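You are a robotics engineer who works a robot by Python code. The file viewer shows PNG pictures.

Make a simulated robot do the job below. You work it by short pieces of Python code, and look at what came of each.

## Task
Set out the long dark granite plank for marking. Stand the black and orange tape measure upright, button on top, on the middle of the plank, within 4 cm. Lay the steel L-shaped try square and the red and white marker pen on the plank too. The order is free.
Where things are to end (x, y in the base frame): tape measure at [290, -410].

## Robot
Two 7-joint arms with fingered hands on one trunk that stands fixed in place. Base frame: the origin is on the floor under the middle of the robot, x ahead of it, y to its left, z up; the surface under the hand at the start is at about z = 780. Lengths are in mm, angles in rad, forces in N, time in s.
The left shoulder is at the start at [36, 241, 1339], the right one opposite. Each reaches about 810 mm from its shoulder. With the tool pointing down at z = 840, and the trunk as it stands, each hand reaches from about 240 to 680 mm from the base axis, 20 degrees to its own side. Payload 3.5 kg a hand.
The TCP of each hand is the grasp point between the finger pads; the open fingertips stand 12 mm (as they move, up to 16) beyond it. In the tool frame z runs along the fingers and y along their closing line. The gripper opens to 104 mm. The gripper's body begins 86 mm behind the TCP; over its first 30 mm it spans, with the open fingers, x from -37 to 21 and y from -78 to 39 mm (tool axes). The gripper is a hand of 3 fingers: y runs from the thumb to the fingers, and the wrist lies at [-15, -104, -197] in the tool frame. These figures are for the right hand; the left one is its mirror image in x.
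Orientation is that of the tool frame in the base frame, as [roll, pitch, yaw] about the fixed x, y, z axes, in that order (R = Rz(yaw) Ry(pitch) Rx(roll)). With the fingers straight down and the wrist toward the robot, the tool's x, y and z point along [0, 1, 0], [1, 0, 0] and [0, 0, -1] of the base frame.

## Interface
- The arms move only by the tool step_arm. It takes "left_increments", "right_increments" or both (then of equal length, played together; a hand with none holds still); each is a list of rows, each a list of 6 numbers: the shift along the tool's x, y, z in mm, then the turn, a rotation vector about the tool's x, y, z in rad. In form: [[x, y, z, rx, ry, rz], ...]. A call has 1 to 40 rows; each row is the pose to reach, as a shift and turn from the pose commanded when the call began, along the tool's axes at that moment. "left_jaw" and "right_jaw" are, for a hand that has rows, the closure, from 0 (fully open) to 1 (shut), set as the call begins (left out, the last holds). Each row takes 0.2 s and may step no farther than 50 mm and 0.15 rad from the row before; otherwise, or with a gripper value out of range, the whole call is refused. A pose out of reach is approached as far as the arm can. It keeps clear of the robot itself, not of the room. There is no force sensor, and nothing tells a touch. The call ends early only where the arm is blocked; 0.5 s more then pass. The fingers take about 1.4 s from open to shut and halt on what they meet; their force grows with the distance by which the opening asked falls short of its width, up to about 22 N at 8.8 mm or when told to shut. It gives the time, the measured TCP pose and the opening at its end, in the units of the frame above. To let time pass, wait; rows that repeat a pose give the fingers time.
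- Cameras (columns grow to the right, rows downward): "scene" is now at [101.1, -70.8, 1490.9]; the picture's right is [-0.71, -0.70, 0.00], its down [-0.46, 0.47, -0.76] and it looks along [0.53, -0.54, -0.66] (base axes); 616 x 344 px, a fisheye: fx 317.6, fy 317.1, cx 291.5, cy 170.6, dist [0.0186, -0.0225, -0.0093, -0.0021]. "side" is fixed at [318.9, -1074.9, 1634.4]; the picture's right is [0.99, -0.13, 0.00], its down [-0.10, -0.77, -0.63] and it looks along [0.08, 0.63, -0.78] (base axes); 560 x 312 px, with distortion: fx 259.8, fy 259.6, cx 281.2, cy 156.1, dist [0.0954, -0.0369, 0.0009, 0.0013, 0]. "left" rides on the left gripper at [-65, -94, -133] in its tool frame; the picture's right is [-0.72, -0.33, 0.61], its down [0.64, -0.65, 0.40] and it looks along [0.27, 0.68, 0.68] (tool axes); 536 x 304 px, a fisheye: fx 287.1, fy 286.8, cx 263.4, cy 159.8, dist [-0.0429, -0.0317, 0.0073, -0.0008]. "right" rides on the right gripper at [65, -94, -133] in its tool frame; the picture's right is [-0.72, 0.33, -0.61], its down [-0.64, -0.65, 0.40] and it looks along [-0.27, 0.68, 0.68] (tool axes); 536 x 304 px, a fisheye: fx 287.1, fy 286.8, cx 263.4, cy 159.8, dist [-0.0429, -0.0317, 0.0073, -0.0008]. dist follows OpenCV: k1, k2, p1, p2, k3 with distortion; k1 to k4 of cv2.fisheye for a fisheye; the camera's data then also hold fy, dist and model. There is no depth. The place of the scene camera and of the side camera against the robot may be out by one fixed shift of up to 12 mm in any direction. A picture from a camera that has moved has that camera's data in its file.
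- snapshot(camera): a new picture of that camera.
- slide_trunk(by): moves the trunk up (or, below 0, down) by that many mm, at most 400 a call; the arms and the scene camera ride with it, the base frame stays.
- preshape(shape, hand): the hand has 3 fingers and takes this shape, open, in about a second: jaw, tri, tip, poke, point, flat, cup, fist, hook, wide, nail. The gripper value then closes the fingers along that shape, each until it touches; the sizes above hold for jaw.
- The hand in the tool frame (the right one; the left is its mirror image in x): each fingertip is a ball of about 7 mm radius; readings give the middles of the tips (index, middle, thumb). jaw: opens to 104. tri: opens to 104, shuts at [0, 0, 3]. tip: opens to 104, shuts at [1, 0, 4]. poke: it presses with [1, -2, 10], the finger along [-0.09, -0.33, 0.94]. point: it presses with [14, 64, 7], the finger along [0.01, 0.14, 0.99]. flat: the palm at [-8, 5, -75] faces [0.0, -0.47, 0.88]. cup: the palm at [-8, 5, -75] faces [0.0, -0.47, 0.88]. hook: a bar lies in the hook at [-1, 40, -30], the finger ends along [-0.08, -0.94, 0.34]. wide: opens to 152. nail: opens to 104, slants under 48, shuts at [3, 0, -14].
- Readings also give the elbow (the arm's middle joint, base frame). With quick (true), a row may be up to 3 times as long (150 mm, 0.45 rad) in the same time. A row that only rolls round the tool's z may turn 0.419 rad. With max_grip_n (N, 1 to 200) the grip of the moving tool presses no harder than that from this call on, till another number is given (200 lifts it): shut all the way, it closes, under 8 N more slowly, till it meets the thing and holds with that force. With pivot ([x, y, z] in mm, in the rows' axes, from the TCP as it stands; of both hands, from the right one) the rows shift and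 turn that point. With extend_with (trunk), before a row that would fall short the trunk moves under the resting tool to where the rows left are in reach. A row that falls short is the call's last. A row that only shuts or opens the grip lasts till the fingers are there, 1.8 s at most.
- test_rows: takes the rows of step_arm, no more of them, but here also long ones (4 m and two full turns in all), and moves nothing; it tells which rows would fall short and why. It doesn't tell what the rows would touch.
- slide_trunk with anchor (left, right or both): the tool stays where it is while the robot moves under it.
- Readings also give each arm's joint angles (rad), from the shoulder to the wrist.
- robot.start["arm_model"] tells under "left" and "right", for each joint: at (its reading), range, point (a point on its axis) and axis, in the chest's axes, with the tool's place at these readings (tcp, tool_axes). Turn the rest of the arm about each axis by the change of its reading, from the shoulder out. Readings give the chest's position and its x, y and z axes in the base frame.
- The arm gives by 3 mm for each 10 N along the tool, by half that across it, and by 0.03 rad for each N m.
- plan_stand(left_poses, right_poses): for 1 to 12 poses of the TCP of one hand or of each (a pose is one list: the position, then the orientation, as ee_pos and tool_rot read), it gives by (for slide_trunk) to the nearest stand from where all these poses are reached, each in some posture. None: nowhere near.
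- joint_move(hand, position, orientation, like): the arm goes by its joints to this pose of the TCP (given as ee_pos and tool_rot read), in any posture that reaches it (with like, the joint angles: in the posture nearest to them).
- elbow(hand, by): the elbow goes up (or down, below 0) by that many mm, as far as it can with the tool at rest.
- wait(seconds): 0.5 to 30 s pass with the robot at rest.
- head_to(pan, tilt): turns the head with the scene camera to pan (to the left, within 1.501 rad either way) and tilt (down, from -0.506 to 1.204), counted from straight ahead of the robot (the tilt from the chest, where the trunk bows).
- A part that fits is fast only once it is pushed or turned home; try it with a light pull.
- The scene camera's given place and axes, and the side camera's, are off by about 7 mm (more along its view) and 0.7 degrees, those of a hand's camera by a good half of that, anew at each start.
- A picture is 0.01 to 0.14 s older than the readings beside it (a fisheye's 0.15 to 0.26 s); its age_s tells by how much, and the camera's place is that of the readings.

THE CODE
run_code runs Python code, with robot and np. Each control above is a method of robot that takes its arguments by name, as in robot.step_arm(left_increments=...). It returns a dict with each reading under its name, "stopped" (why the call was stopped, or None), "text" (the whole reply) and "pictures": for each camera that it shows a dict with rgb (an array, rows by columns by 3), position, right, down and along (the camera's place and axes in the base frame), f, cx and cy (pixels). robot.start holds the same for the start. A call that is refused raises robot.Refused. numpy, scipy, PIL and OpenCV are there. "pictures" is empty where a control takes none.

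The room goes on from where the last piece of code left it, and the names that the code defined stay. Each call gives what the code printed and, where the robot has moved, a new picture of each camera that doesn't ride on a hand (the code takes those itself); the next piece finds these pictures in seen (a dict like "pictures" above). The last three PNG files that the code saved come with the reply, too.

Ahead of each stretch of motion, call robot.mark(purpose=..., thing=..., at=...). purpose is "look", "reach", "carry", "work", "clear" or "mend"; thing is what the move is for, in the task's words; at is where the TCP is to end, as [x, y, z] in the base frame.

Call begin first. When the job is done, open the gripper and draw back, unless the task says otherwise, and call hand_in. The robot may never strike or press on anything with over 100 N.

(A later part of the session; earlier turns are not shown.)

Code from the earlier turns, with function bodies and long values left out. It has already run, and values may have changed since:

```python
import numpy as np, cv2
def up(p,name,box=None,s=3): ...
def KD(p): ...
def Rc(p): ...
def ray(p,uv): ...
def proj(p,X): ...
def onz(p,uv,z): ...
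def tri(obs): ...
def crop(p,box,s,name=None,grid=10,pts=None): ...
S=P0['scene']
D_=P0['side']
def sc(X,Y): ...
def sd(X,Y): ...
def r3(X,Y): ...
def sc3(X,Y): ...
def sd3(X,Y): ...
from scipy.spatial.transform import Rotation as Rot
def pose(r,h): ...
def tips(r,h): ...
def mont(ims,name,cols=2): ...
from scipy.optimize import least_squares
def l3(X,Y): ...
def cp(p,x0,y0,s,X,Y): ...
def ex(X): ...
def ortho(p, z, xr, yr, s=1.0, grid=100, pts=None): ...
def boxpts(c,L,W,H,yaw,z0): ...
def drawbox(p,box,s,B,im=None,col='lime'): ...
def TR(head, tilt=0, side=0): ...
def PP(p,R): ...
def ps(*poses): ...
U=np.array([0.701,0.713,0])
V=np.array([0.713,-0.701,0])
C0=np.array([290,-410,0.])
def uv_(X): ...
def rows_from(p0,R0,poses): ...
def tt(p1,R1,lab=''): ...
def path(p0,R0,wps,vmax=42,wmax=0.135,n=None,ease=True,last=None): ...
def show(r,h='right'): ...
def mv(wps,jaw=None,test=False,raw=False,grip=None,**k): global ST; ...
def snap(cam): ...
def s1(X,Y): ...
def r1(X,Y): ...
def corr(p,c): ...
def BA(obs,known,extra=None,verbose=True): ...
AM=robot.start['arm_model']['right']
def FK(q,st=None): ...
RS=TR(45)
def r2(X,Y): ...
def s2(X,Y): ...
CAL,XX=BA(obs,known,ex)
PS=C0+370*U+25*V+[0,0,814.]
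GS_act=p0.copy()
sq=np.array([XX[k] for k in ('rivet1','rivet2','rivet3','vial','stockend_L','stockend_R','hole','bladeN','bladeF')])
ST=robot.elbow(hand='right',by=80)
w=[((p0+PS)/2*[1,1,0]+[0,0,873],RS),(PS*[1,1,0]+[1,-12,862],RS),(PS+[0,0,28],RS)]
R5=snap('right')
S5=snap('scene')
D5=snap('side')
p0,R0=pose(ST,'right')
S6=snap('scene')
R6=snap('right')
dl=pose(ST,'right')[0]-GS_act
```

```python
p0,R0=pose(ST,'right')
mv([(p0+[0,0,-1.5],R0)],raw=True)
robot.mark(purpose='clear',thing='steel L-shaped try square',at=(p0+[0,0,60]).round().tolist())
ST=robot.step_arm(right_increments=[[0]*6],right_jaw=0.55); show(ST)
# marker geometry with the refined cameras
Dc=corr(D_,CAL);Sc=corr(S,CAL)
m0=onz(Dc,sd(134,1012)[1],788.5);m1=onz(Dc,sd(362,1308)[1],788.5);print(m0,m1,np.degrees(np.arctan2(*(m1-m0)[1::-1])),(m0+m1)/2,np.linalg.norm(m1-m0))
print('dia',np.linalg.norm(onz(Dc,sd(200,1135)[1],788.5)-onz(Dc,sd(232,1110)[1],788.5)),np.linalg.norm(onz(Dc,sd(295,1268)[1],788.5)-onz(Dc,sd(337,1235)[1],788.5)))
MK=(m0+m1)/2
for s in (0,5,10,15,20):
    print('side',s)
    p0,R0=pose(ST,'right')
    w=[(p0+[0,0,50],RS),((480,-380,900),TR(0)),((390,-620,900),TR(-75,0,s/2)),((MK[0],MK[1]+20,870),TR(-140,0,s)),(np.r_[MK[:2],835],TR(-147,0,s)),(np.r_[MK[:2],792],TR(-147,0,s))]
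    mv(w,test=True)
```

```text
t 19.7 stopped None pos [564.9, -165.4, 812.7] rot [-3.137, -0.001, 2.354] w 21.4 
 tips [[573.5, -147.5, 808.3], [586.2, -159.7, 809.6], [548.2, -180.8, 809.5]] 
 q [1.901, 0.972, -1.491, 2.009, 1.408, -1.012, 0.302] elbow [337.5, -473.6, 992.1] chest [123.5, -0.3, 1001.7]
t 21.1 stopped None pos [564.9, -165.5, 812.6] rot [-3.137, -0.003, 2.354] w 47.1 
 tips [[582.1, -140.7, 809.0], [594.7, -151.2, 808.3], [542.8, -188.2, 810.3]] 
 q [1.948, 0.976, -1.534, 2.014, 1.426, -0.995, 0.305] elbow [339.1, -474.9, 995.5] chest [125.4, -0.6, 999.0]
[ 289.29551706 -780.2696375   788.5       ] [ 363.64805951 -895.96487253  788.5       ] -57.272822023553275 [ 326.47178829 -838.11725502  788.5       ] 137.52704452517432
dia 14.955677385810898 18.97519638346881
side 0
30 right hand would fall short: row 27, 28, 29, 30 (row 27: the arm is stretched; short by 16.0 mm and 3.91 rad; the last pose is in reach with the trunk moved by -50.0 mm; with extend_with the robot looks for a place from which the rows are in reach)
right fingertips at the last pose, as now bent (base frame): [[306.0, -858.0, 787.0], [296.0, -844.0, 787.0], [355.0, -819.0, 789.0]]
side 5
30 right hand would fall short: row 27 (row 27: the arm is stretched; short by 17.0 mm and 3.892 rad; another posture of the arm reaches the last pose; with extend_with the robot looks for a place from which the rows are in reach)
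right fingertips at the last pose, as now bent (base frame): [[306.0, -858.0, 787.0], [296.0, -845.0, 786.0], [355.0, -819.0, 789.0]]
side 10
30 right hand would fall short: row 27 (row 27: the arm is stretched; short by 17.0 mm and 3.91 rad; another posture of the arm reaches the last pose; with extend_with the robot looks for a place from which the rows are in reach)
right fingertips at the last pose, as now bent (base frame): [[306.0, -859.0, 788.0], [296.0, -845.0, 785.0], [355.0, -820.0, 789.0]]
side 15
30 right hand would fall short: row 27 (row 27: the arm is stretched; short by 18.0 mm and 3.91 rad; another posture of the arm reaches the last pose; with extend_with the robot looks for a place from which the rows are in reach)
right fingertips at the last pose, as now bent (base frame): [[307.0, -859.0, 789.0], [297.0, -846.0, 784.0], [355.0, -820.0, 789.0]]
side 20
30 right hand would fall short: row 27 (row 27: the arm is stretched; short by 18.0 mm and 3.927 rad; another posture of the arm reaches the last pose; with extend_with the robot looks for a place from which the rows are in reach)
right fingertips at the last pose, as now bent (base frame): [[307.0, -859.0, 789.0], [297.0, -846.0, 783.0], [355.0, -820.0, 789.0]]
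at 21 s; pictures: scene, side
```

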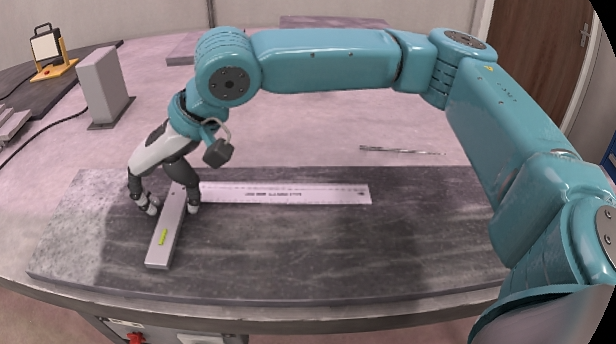

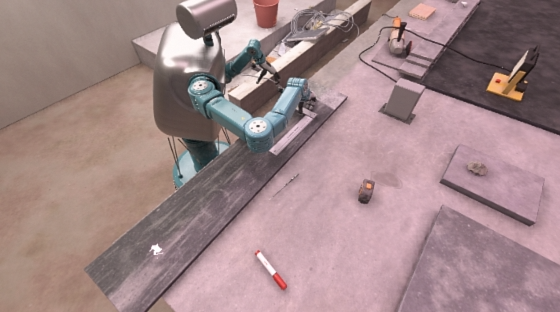

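```python
def rows_from(p0,R0,poses):
    out=[];prev=np.zeros(3)
    for p,R in poses:
        rv=Rot.from_matrix(R0.T@R).as_rotvec();a=np.linalg.norm(rv)
        if a>1e-6:
            alt=rv/a*(a-2*np.pi)
            if np.linalg.norm(alt-prev)<np.linalg.norm(rv-prev): rv=alt
        prev=rv; out.append(list(map(float,np.r_[R0.T@(np.array(p)-p0),rv])))
    return out
LIM=np.array(AM['range'])
def IK(p,R,q0,w=2.0):
    def f(q):
        a,b,_=FK(q); return np.r_[a-p,300*Rot.from_matrix(b.T@R).as_rotvec(),w*(q-q0)]
    o=least_squares(f,np.clip(q0,LIM[:,0]+1e-3,LIM[:,1]-1e-3),bounds=(LIM[:,0],LIM[:,1]));return o.x,np.linalg.norm(o.fun[:6])
def sim(ps_,every=3,q=None):
    q=np.array(ST['right_joint angles']) if q is None else q
    for i,(p,R) in enumerate(ps_):
        q,e=IK(p,R,q);P=FK(q)[2]
        if i%every==0 or i==len(ps_)-1: print(i,p.round(),'q',q.round(2),'elb',P[3].round(),'wr',P[5].round(),'e',round(e,1))
    return q
for s in (0,6,12,18):
    print('side',s)
    p0,R0=pose(ST,'right')
    w=[(p0+[0,0,50],RS),((490,-380,900),TR(0)),((400,-620,900),TR(-75,0,s/2)),((MK[0],MK[1]+20,870),TR(-140,0,s)),(np.r_[MK[:2],835],TR(-147,0,s)),(np.r_[MK[:2],792],TR(-147,0,s))]
    ps_=mv(w,test=True)
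    if s==12: sim(ps_)
```

```text
side 0
30 right hand would fall short: row 28, 29, 30 (row 28: the arm is stretched; short by 11.0 mm and 0.035 rad; the last pose is in reach with the trunk moved by -50.0 mm; with extend_with the robot looks for a place from which the rows are in reach)
right fingertips at the last pose, as now bent (base frame): [[306.0, -858.0, 787.0], [296.0, -844.0, 787.0], [355.0, -819.0, 789.0]]
side 6
30 every row is in reach
right fingertips at the last pose, as now bent (base frame): [[306.0, -859.0, 788.0], [296.0, -845.0, 786.0], [355.0, -820.0, 789.0]]
side 12
30 every row is in reach
right fingertips at the last pose, as now bent (base frame): [[306.0, -859.0, 788.0], [297.0, -845.0, 785.0], [355.0, -820.0, 789.0]]
0 [ 565. -166.  833.] q [ 1.99  0.97 -1.51  2.01  1.47 -1.03  0.3 ] elb [ 337. -474. 1005.] wr [ 502. -250. 1031.] e 0.0
3 [ 546. -219.  886.] q [ 2.12  1.12 -1.46  2.13  1.45 -1.21  0.58] elb [ 297. -501. 1025.] wr [ 461. -282. 1083.] e 0.0
6 [ 506. -335.  899.] q [ 2.17  1.47 -1.43  2.23  1.45 -1.33  0.64] elb [ 201. -538. 1010.] wr [ 405. -366. 1096.] e 0.0
9 [ 472. -429.  900.] q [ 2.19  1.7  -1.41  2.25  1.36 -1.44  0.78] elb [ 134. -544.  994.] wr [ 364. -422. 1096.] e 0.0
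12 [ 445. -502.  900.] q [ 2.19  1.82 -1.39  2.21  1.24 -1.55  0.97] elb [  98. -540.  985.] wr [ 342. -459. 1094.] e 0.0
15 [ 419. -570.  900.] q [ 2.17  1.87 -1.38  2.12  1.13 -1.66  1.17] elb [  83. -538.  982.] wr [ 336. -495. 1094.] e 0.0
18 [ 392. -639.  900.] q [ 2.15  1.87 -1.38  1.96  1.01 -1.76  1.35] elb [  82. -537.  983.] wr [ 339. -541. 1094.] e 0.0
21 [ 359. -709.  895.] q [ 2.12  1.86 -1.4   1.75  0.88 -1.82  1.53] elb [  86. -538.  985.] wr [ 341. -595. 1086.] e 0.0
24 [ 332. -778.  883.] q [ 2.1   1.77 -1.43  1.43  0.78 -1.83  1.71] elb [ 113. -543.  991.] wr [ 353. -662. 1073.] e 0.0
27 [ 326. -838.  831.] q [ 2.    1.54 -1.52  0.88  0.82 -1.69  1.9 ] elb [ 182. -542.  996.] wr [ 384. -734. 1021.] e 0.0
29 [ 326. -838.  792.] q [ 1.91  1.54 -1.6   0.89  0.93 -1.59  1.99] elb [ 181. -542.  991.] wr [ 384. -734.  982.] e 0.0
side 18
30 every row is in reach
right fingertips at the last pose, as now bent (base frame): [[307.0, -859.0, 789.0], [297.0, -846.0, 784.0], [355.0, -820.0, 789.0]]
at 21 s; pictures: scene, side
```

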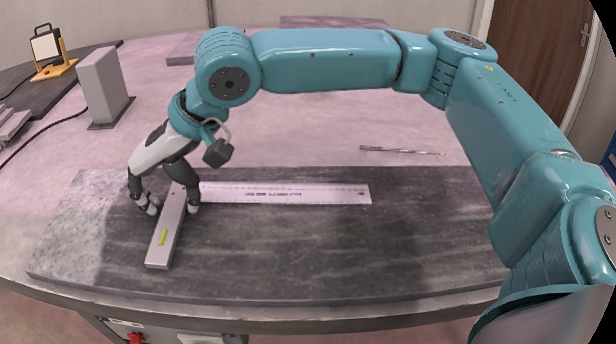

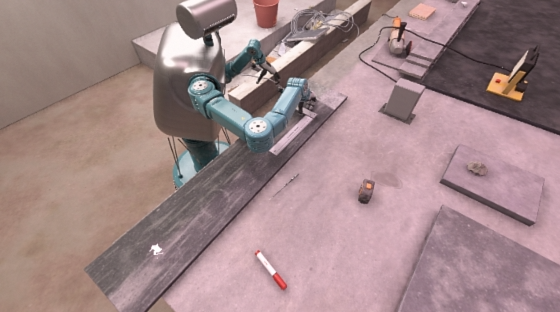

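```python
p0,R0=pose(ST,'right')
mv([(p0+[0,0,14],RS),(p0+[0,0,38],RS),(p0+[-1,-4,60],RS)],raw=True)
RM=TR(-147.3,0,8); GM=np.r_[MK[:2],792.5]
robot.mark(purpose='reach',thing='red and white marker pen',at=GM.round().tolist())
w=[((495,-380,895),TR(-5)),((405,-620,895),TR(-80,0,4)),((MK[0]+3,MK[1]+25,865),TR(-141,0,8)),(GM+[0,0,38],RM)]
p0,R0=pose(ST,'right'); r=robot.test_rows(right_increments=rows_from(p0,R0,path(p0,R0,w,vmax=46,wmax=0.143))); print(r['text'])
if 'every row is in reach' in r['text']:
    mv(w,vmax=46,wmax=0.143)
    R7=snap('right');D7=snap('side');S7=snap('scene')
    kp=np.vstack([m0,m1,MK,tips(ST,'right')])
    crop(corr(R7,CAL),(0,0,536,304),3,'a.png',grid=50,pts=kp)
    crop(corr(D7,CAL),(220,190,340,310),8,'b.png',pts=kp)
```

```text
t 22.1 stopped None pos [564.6, -166.9, 872.5] rot [3.137, 0.006, 2.354] w 46.9 
 tips [[581.9, -142.1, 869.1], [594.4, -152.6, 868.6], [542.0, -188.7, 869.7]] 
 q [2.046, 0.965, -1.447, 1.991, 1.545, -1.115, 0.284] elbow [337.1, -471.3, 1020.3] chest [125.4, -0.6, 999.0]
every row is in reach
right fingertips at the last pose, as now bent (base frame): [[306.0, -862.0, 828.0], [297.0, -848.0, 825.0], [354.0, -823.0, 828.0]]
t 27.8 stopped None pos [328.6, -840.4, 832.0] rot [-3.139, -0.135, -0.996] w 46.9 
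 tips [[306.9, -861.4, 829.2], [296.9, -848.8, 826.4], [355.4, -824.0, 829.5]] 
 q [1.97, 1.429, -1.463, 0.663, 0.794, -1.679, 1.768] elbow [211.4, -533.9, 998.3] chest [124.6, 0.6, 1001.4]
at 28 s; pictures: scene, side, a.png, b.png
```

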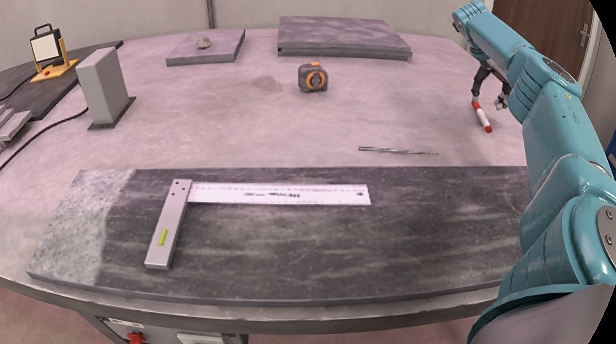

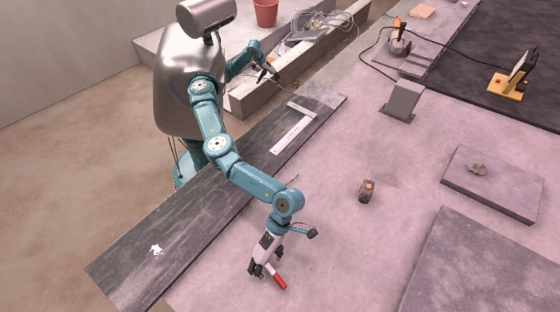

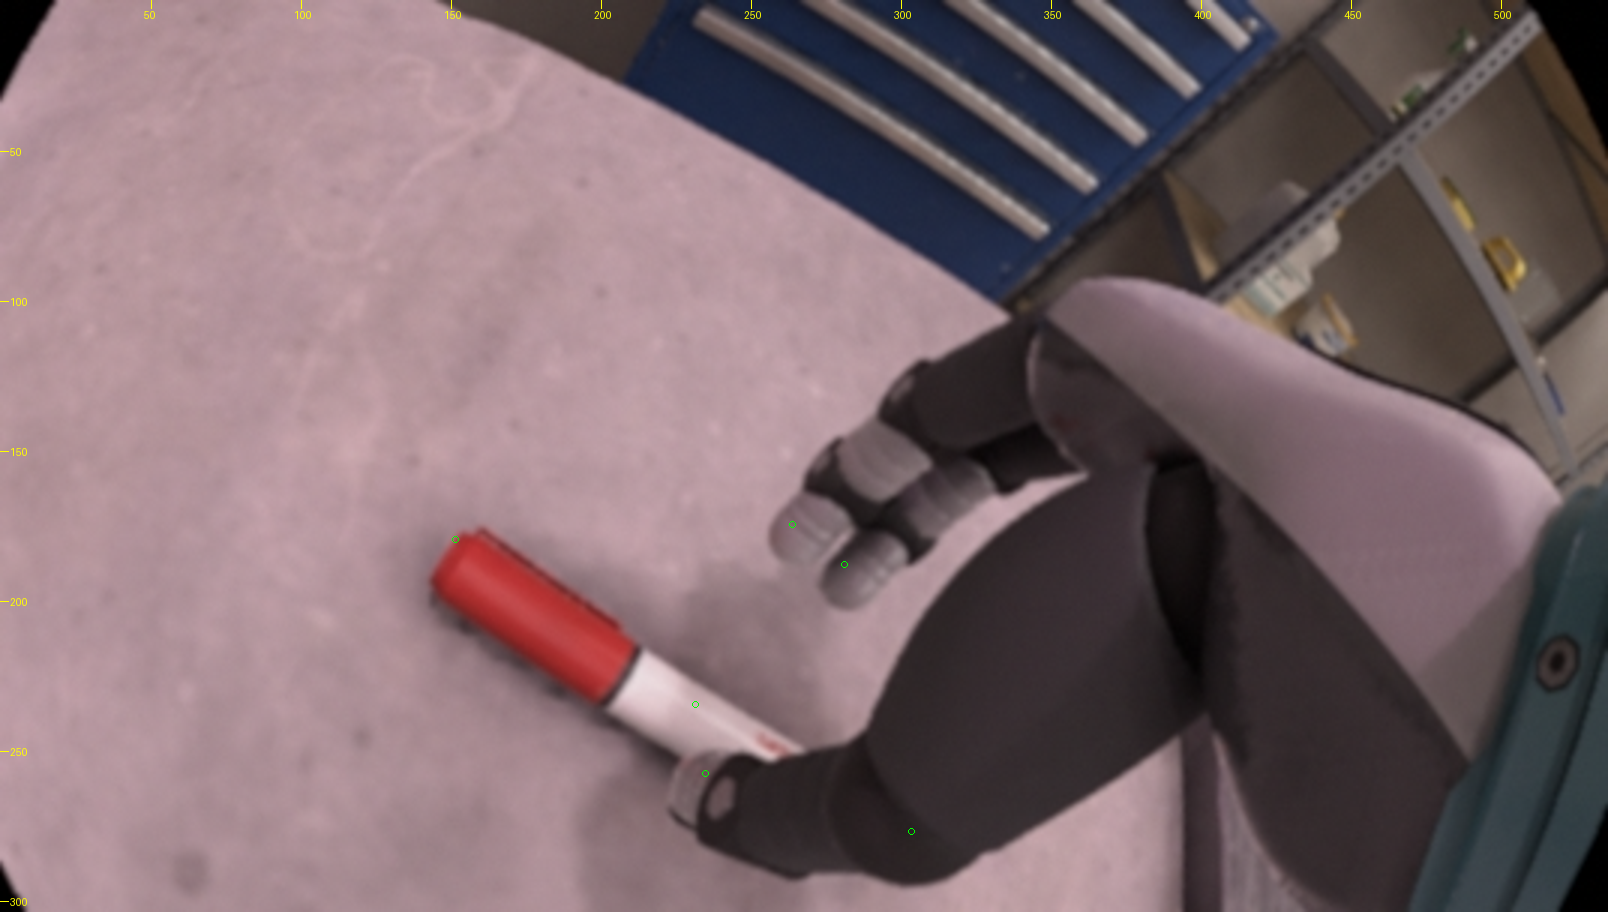

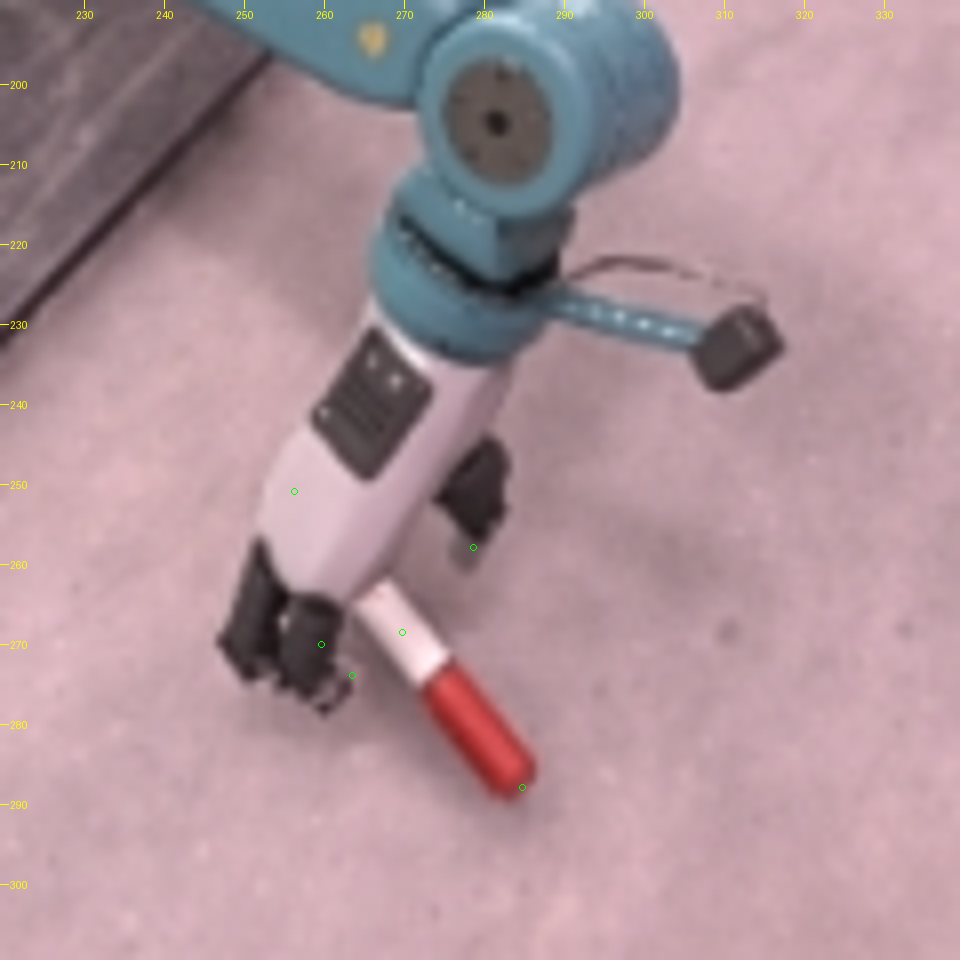

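```python
def r7(X,Y): return cp(R7,0,0,3,X,Y)
def d7(X,Y): return cp(D7,220,190,8,X,Y)
R7c=corr(R7,CAL)
for z in (786,789,792):
    a=onz(R7c,r7(455,556)[1],z);b=onz(R7c,r7(624,678)[1],z);c=onz(R7c,r7(700,724)[1],z)
    print(z,a.round(1),b.round(1),c.round(1),np.degrees(np.arctan2(*(a-b)[1::-1])).round(1))
for a,b in (((641,649),(607,705)),((500,545),(462,600)),((700,687),(668,745))):
    d1=ray(R7c,r7(*a)[1]);d2=ray(R7c,r7(*b)[1]);mid=onz(R7c,r7(*(np.add(a,b)/2))[1],789)
    print('dia',np.arccos(d1@d2)*np.linalg.norm(mid-R7c['position']))
print(tri([(R7c,r7(624,678)[1]),(corr(D7,CAL),d7(438,672)[1])]))
crop(corr(S7,CAL),(455,70,525,140),12,'a.png',pts=kp)
```

```text
786 [ 364.5 -893.1  786. ] [ 338.8 -851.3  786. ] [ 326.7 -833.4  786. ] -58.4
789 [ 365.6 -892.   789. ] [ 340.3 -850.9  789. ] [ 328.3 -833.4  789. ] -58.4
792 [ 366.7 -891.   792. ] [ 341.8 -850.6  792. ] [ 330.  -833.3  792. ] -58.4
dia 15.54830605761598
dia 15.664207526148664
dia 15.9794863624143
(array([ 337.9, -851.9,  783.6]), [0.4, 0.4])
at 28 s; pictures: a.png
```

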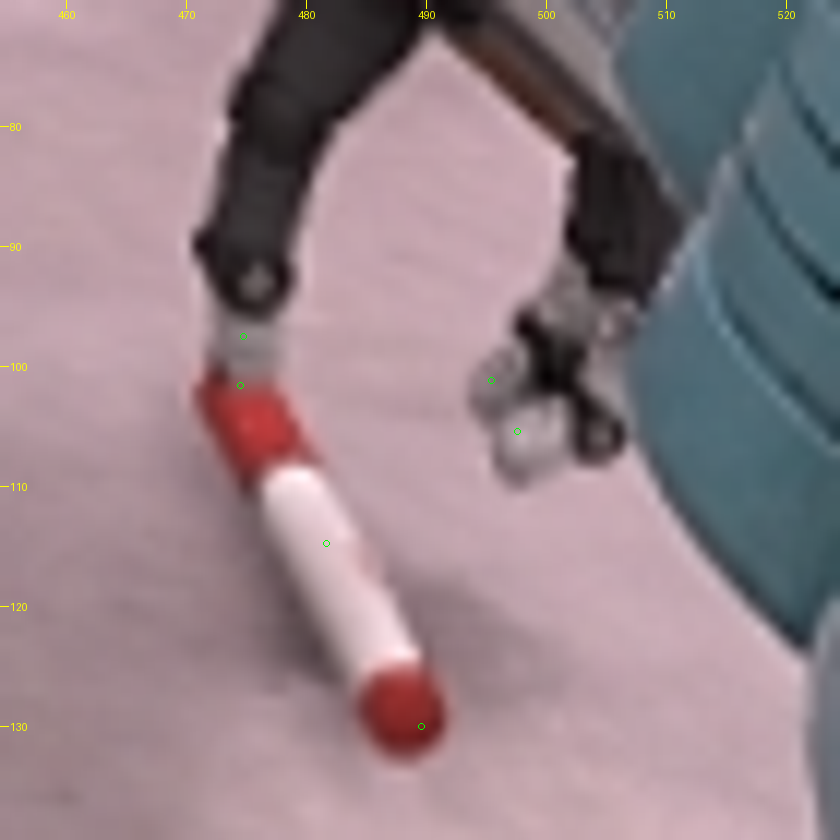

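```python
GM=np.array([328.5,-834.8,792.2]);RM=TR(-147.6,0,7.5)
robot.mark(purpose='reach',thing='red and white marker pen',at=GM.round().tolist())
mv([(GM+[0,-2,26],RM),(GM+[0,0,10],RM),(GM+[0,0,2.5],RM),(GM,RM)],raw=True)
R8=snap('right');S8=snap('scene')
crop(corr(R8,CAL),(100,100,400,304),5,'a.png',grid=50,pts=tips(ST,'right'))
crop(corr(S8,CAL),(455,70,525,140),12,'b.png',pts=tips(ST,'right'))
```

```text
t 29.1 stopped None pos [328.3, -834.1, 792.6] rot [3.132, -0.137, -1.004] w 47.2 
 tips [[306.3, -854.9, 790.2], [297.9, -841.7, 787.2], [355.3, -818.0, 789.7]] 
 q [1.829, 1.457, -1.492, 0.731, 0.911, -1.621, 1.887] elbow [205.6, -537.6, 992.4] chest [124.5, 0.9, 1001.5]
at 29 s; pictures: scene, side, a.png, b.png
```

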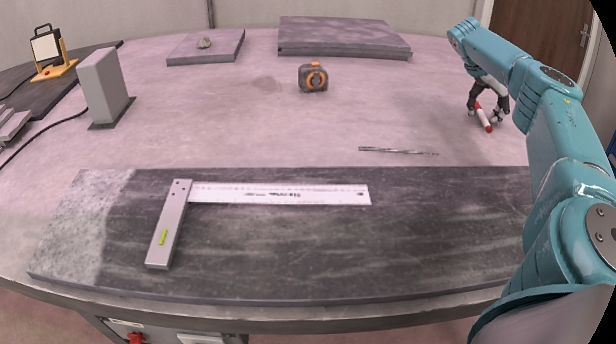

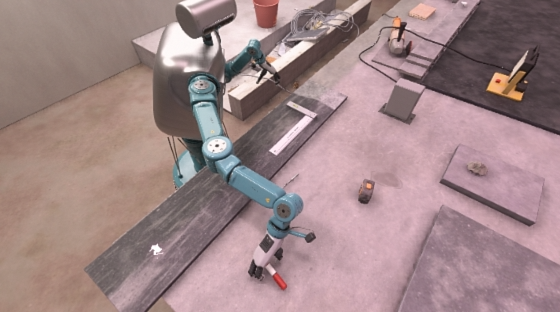

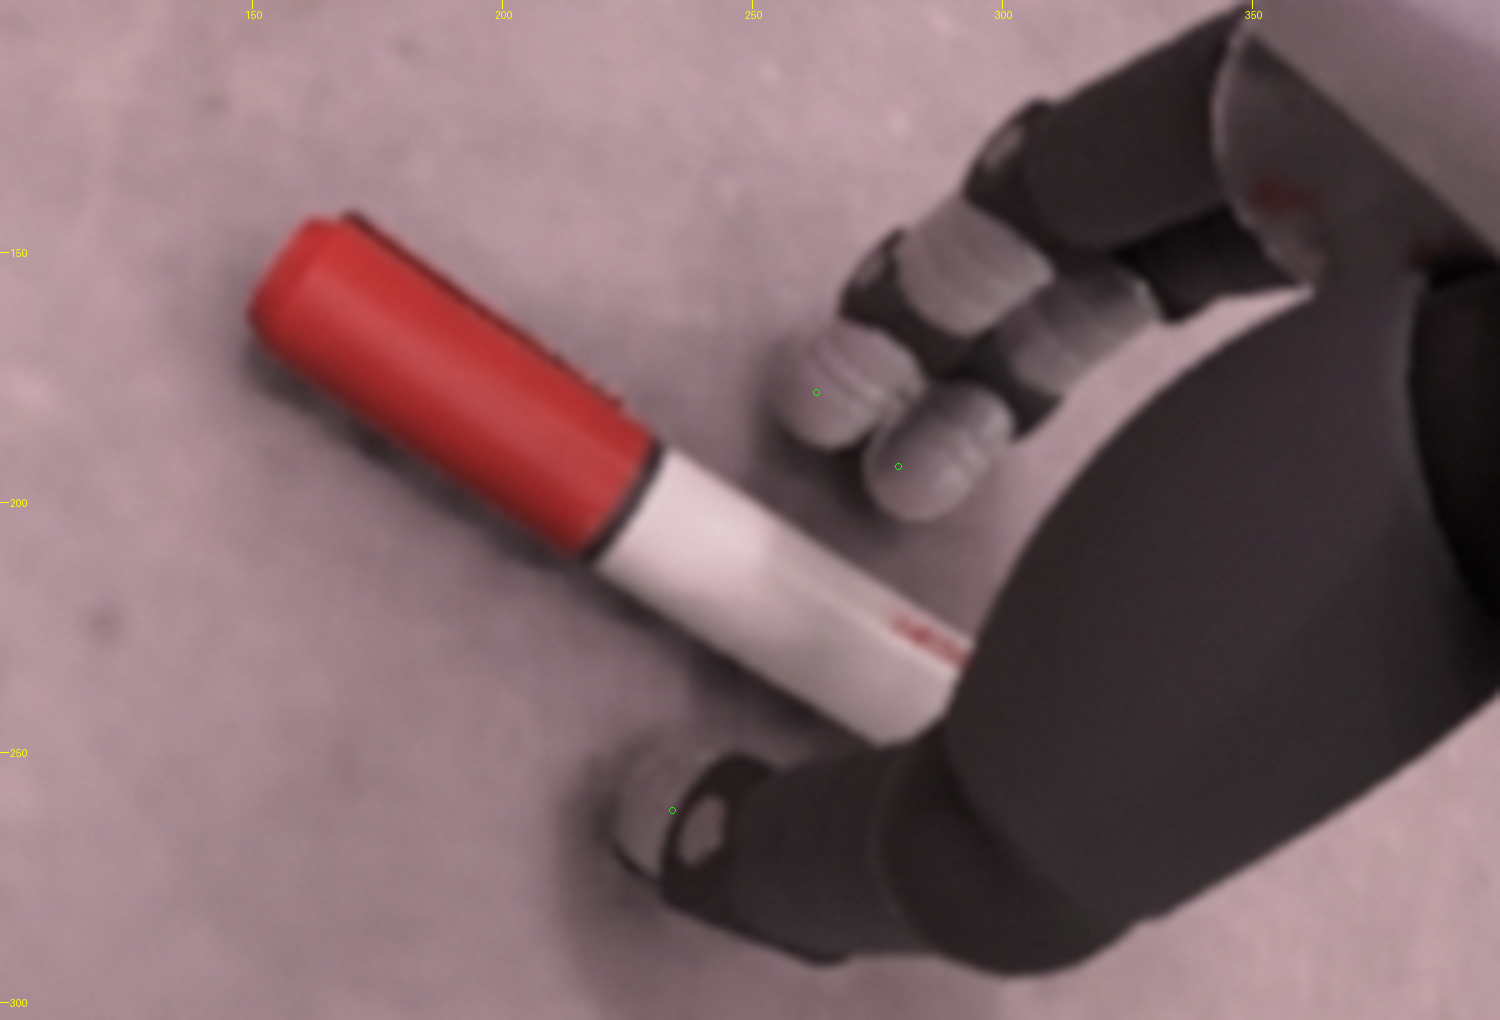

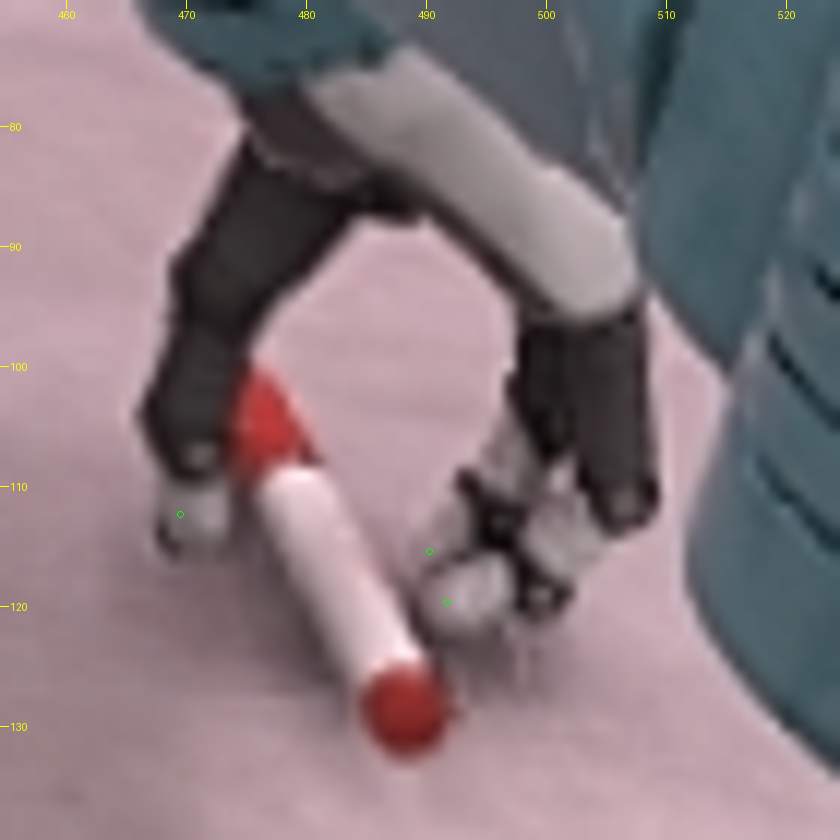

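```python
ST=robot.step_arm(right_increments=[[0]*6],right_jaw=1.0,max_grip_n=12); show(ST); print(ST['right_fingertips'])
R8=snap('right');S8=snap('scene')
crop(corr(R8,CAL),(100,100,400,304),5,'a.png',grid=50,pts=tips(ST,'right'))
crop(corr(S8,CAL),(455,70,525,140),12,'b.png',pts=tips(ST,'right'))
```

```text
t 31.3 stopped None pos [327.8, -834.3, 792.3] rot [3.134, -0.135, -1.005] w 14.6 
 tips [[320.8, -846.1, 789.3], [311.9, -831.9, 787.0], [342.4, -825.1, 788.9]] 
 q [1.831, 1.459, -1.492, 0.731, 0.913, -1.62, 1.885] elbow [205.6, -537.6, 992.4] chest [124.4, 0.8, 1001.4]
[[5.8, 12.2, 3.9], [-11.2, 12.1, 3.9], [-0.4, -17.3, 3.2]]
at 31 s; pictures: scene, side, a.png, b.png
```

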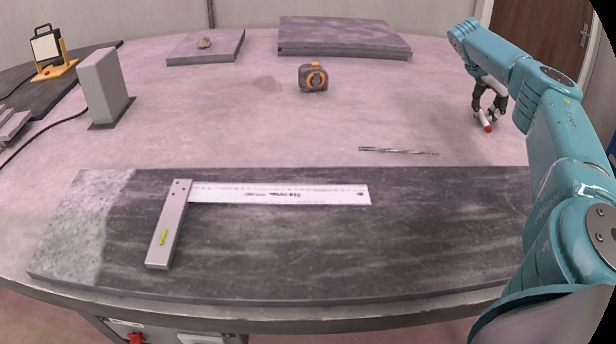

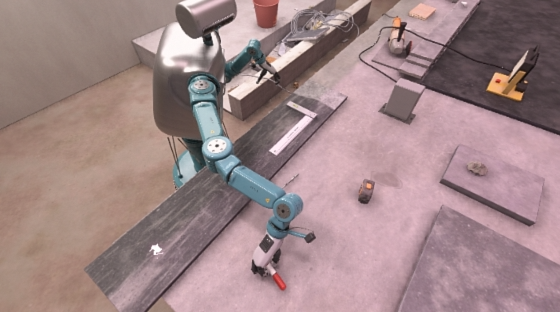

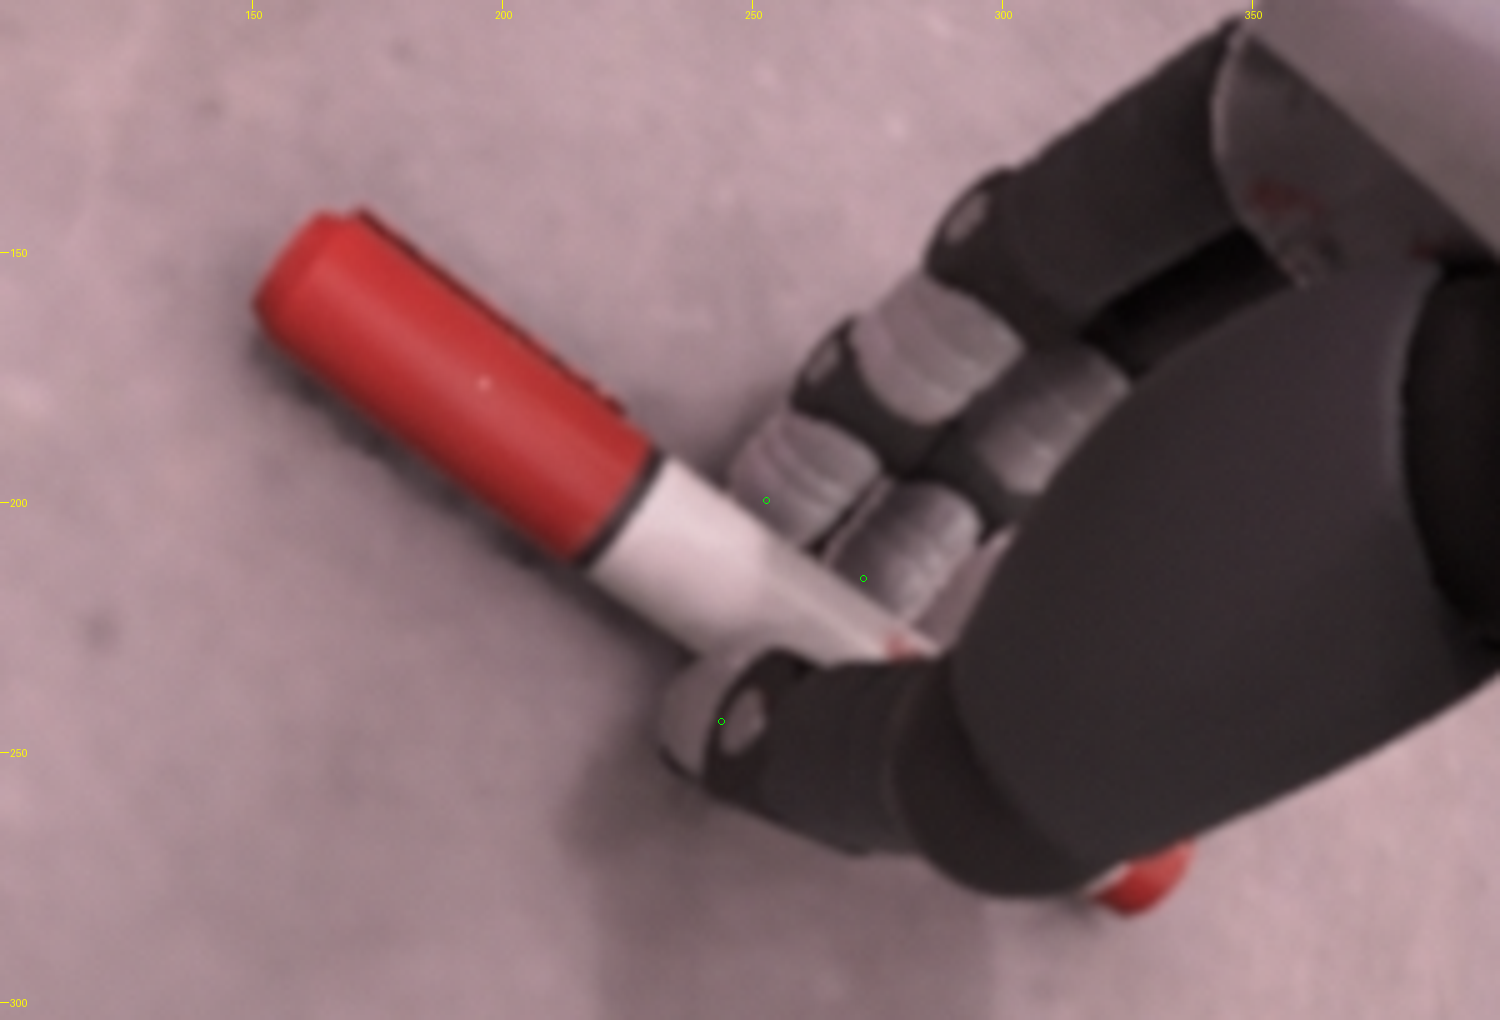

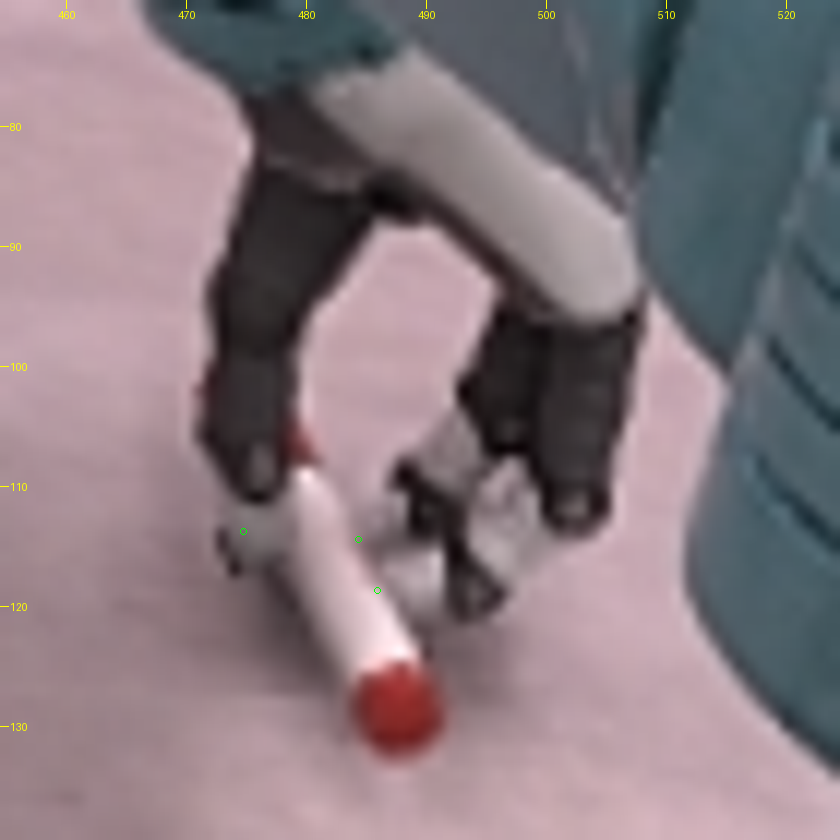

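```python
GM_act,RM_act=pose(ST,'right')
def mkplan(u,v,hd):
    P=C0+u*U+v*V+[0,0,812.5]; R=TR(hd,0,7.5)
    return P,R,[(GM_act+[0,2,25],RM),(GM_act+[-25,30,70],RM),(P+[22,-22,62],R),(P+[0,0,22],R)]
for u,v,hd in [(-250,20,-140),(-300,20,-140),(-350,20,-140),(-280,20,-160)]:
    P,R,w=mkplan(u,v,hd);print(u,v,hd,P.round()); ps_=mv(w+[(P,R)],test=True); sim(ps_,every=100)
```

```text
-250 20 -140 [ 129. -602.  812.]
12 every row is in reach
right fingertips at the last pose, as now bent (base frame): [[124.0, -615.0, 808.0], [113.0, -603.0, 806.0], [142.0, -592.0, 808.0]]
0 [ 328. -833.  811.] q [ 1.88  1.46 -1.47  0.74  0.86 -1.67  1.85] elb [ 205. -536.  995.] wr [ 394. -742. 1005.] e 0.0
11 [ 129. -602.  812.] q [ 1.87  2.54 -1.51  2.39  1.04 -1.88  2.25] elb [ -88. -435. 1009.] wr [ 183. -504. 1006.] e 0.0
-300 20 -140 [  94. -638.  812.]
12 every row is in reach
right fingertips at the last pose, as now bent (base frame): [[89.0, -651.0, 808.0], [78.0, -638.0, 805.0], [107.0, -628.0, 808.0]]
0 [ 328. -833.  811.] q [ 1.88  1.46 -1.47  0.74  0.86 -1.67  1.85] elb [ 205. -536.  995.] wr [ 394. -742. 1005.] e 0.0
11 [  94. -638.  812.] q [ 2.16  2.57 -1.53  2.24  0.84 -2.01  1.92] elb [ -88. -428.  940.] wr [ 157. -545. 1008.] e 8.9
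-350 20 -140 [  59. -674.  812.]
12 every row is in reach
right fingertips at the last pose, as now bent (base frame): [[54.0, -686.0, 807.0], [43.0, -674.0, 805.0], [72.0, -664.0, 808.0]]
0 [ 328. -833.  812.] q [ 1.89  1.46 -1.47  0.74  0.86 -1.67  1.85] elb [ 205. -536.  995.] wr [ 394. -742. 1005.] e 0.0
11 [  59. -674.  812.] q [ 2.33  2.57 -1.49  2.05  0.68 -2.01  1.62] elb [ -76. -428.  904.] wr [ 126. -589. 1011.] e 16.0
-280 20 -160 [ 108. -624.  812.]
12 every row is in reach
right fingertips at the last pose, as now bent (base frame): [[99.0, -634.0, 808.0], [93.0, -618.0, 806.0], [123.0, -619.0, 808.0]]
0 [ 328. -833.  811.] q [ 1.88  1.46 -1.47  0.74  0.86 -1.67  1.85] elb [ 205. -536.  995.] wr [ 394. -742. 1005.] e 0.0
11 [ 108. -624.  812.] q [ 1.69  2.46 -1.49  2.2   1.21 -1.88  2.54] elb [ -67. -452. 1047.] wr [ 192. -550. 1006.] e 0.0
at 31 s; pictures: scene, side
```

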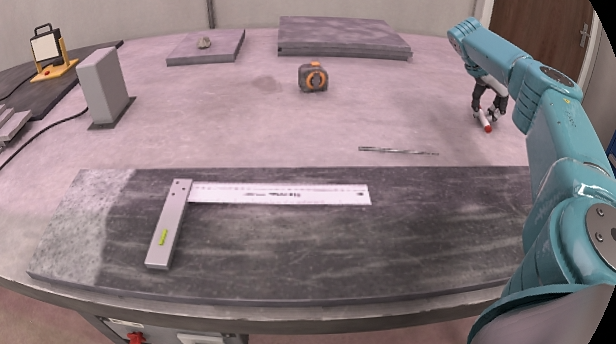

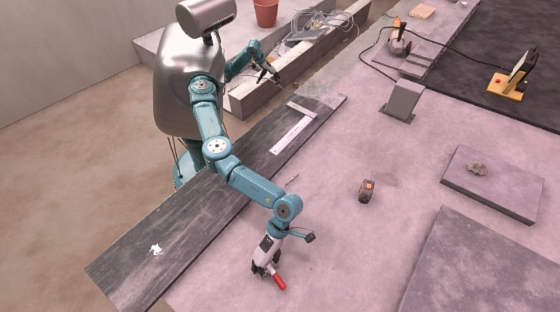

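```python
for u,v,hd in [(-200,20,-148),(-170,20,-148),(-220,20,-150)]:
    P,R,w=mkplan(u,v,hd);print(u,v,hd,P.round()); ps_=mv(w+[(P,R)],test=True); sim(ps_,every=4)
```

```text
-200 20 -148 [ 164. -567.  812.]
12 every row is in reach
right fingertips at the last pose, as now bent (base frame): [[158.0, -578.0, 808.0], [148.0, -565.0, 806.0], [178.0, -559.0, 809.0]]
0 [ 328. -833.  812.] q [ 1.89  1.46 -1.47  0.74  0.86 -1.67  1.85] elb [ 205. -536.  995.] wr [ 394. -742. 1005.] e 0.0
4 [ 260. -727.  870.] q [ 1.67  1.92 -1.2   1.62  1.05 -2.01  2.16] elb [  69. -532. 1025.] wr [ 326. -636. 1064.] e 0.0
8 [ 186. -589.  874.] q [ 1.55  2.32 -1.13  2.3   1.41 -2.01  2.56] elb [ -26. -478. 1074.] wr [ 253. -499. 1068.] e 0.0
11 [ 164. -567.  812.] q [ 1.58  2.38 -1.39  2.44  1.28 -1.87  2.69] elb [ -42. -468. 1067.] wr [ 231. -477. 1006.] e 0.0
-170 20 -148 [ 185. -545.  812.]
12 every row is in reach
right fingertips at the last pose, as now bent (base frame): [[179.0, -557.0, 808.0], [169.0, -543.0, 806.0], [199.0, -537.0, 809.0]]
0 [ 328. -833.  812.] q [ 1.89  1.46 -1.47  0.74  0.86 -1.67  1.85] elb [ 205. -536.  995.] wr [ 394. -742. 1006.] e 0.0
4 [ 266. -718.  870.] q [ 1.61  1.92 -1.15  1.64  1.09 -2.01  2.21] elb [  72. -532. 1030.] wr [ 333. -628. 1064.] e 0.0
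8 [ 209. -569.  874.] q [ 1.45  2.26 -1.04  2.33  1.5  -2.01  2.69] elb [  -4. -488. 1087.] wr [ 276. -479. 1068.] e 0.0
11 [ 185. -545.  812.] q [ 1.46  2.3  -1.3   2.49  1.37 -1.85  2.83] elb [ -16. -482. 1082.] wr [ 252. -455. 1006.] e 0.0
-220 20 -150 [ 150. -581.  812.]
12 every row is in reach
right fingertips at the last pose, as now bent (base frame): [[143.0, -593.0, 808.0], [134.0, -578.0, 806.0], [164.0, -573.0, 808.0]]
0 [ 328. -833.  812.] q [ 1.89  1.46 -1.47  0.74  0.86 -1.67  1.85] elb [ 205. -536.  995.] wr [ 394. -742. 1005.] e 0.0
4 [ 255. -732.  870.] q [ 1.69  1.92 -1.21  1.6   1.04 -2.01  2.15] elb [  69. -532. 1023.] wr [ 323. -643. 1064.] e 0.0
8 [ 172. -602.  874.] q [ 1.58  2.35 -1.17  2.25  1.37 -2.01  2.51] elb [ -35. -473. 1069.] wr [ 242. -515. 1068.] e 0.0
11 [ 150. -581.  812.] q [ 1.62  2.41 -1.43  2.4   1.25 -1.87  2.63] elb [ -53. -462. 1059.] wr [ 220. -493. 1006.] e 0.0
at 31 s; pictures: scene, side
```

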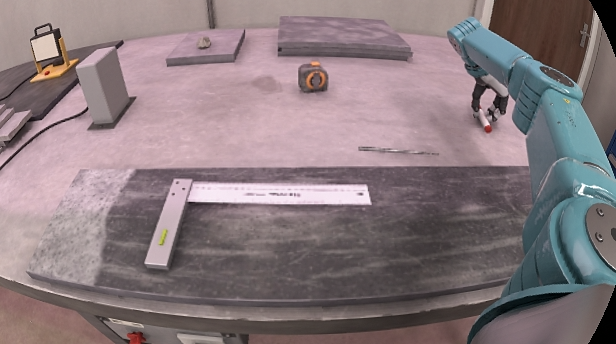

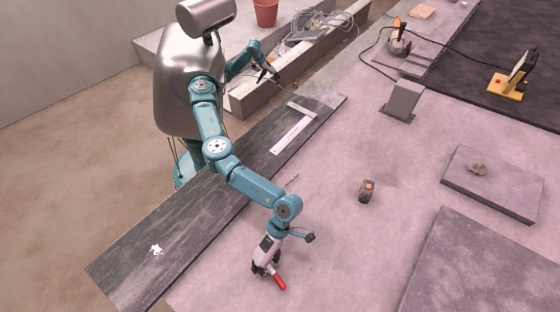

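```python
PM=C0-220*U+18*V+[0,0,812.5]; RP=TR(-148,0,7.5)
robot.mark(purpose='carry',thing='red and white marker pen',at=PM.round().tolist())
w=[(GM_act+[0,2,22],RM),(GM_act+[-25,34,58],RM),(PM+[26,-36,44],RP),(PM+[0,0,16],RP)]
mv(w,vmax=36)
R9=snap('right');D9=snap('side')
crop(corr(R9,CAL),(0,0,536,304),3,'a.png',grid=50,pts=tips(ST,'right'))
crop(corr(D9,CAL),(140,130,270,260),7,'b.png',pts=tips(ST,'right'))
```

```text
t 34.1 stopped None pos [147.0, -579.6, 826.9] rot [-3.135, -0.128, -1.014] w 12.5 
 tips [[141.7, -590.5, 823.5], [130.7, -578.7, 822.9], [158.7, -572.3, 824.0]] 
 q [1.503, 2.48, -1.337, 2.412, 1.318, -1.773, 2.587] elbow [-51.2, -450.1, 1088.3] chest [125.2, -0.1, 998.5]
at 34 s; pictures: scene, side, a.png, b.png
```

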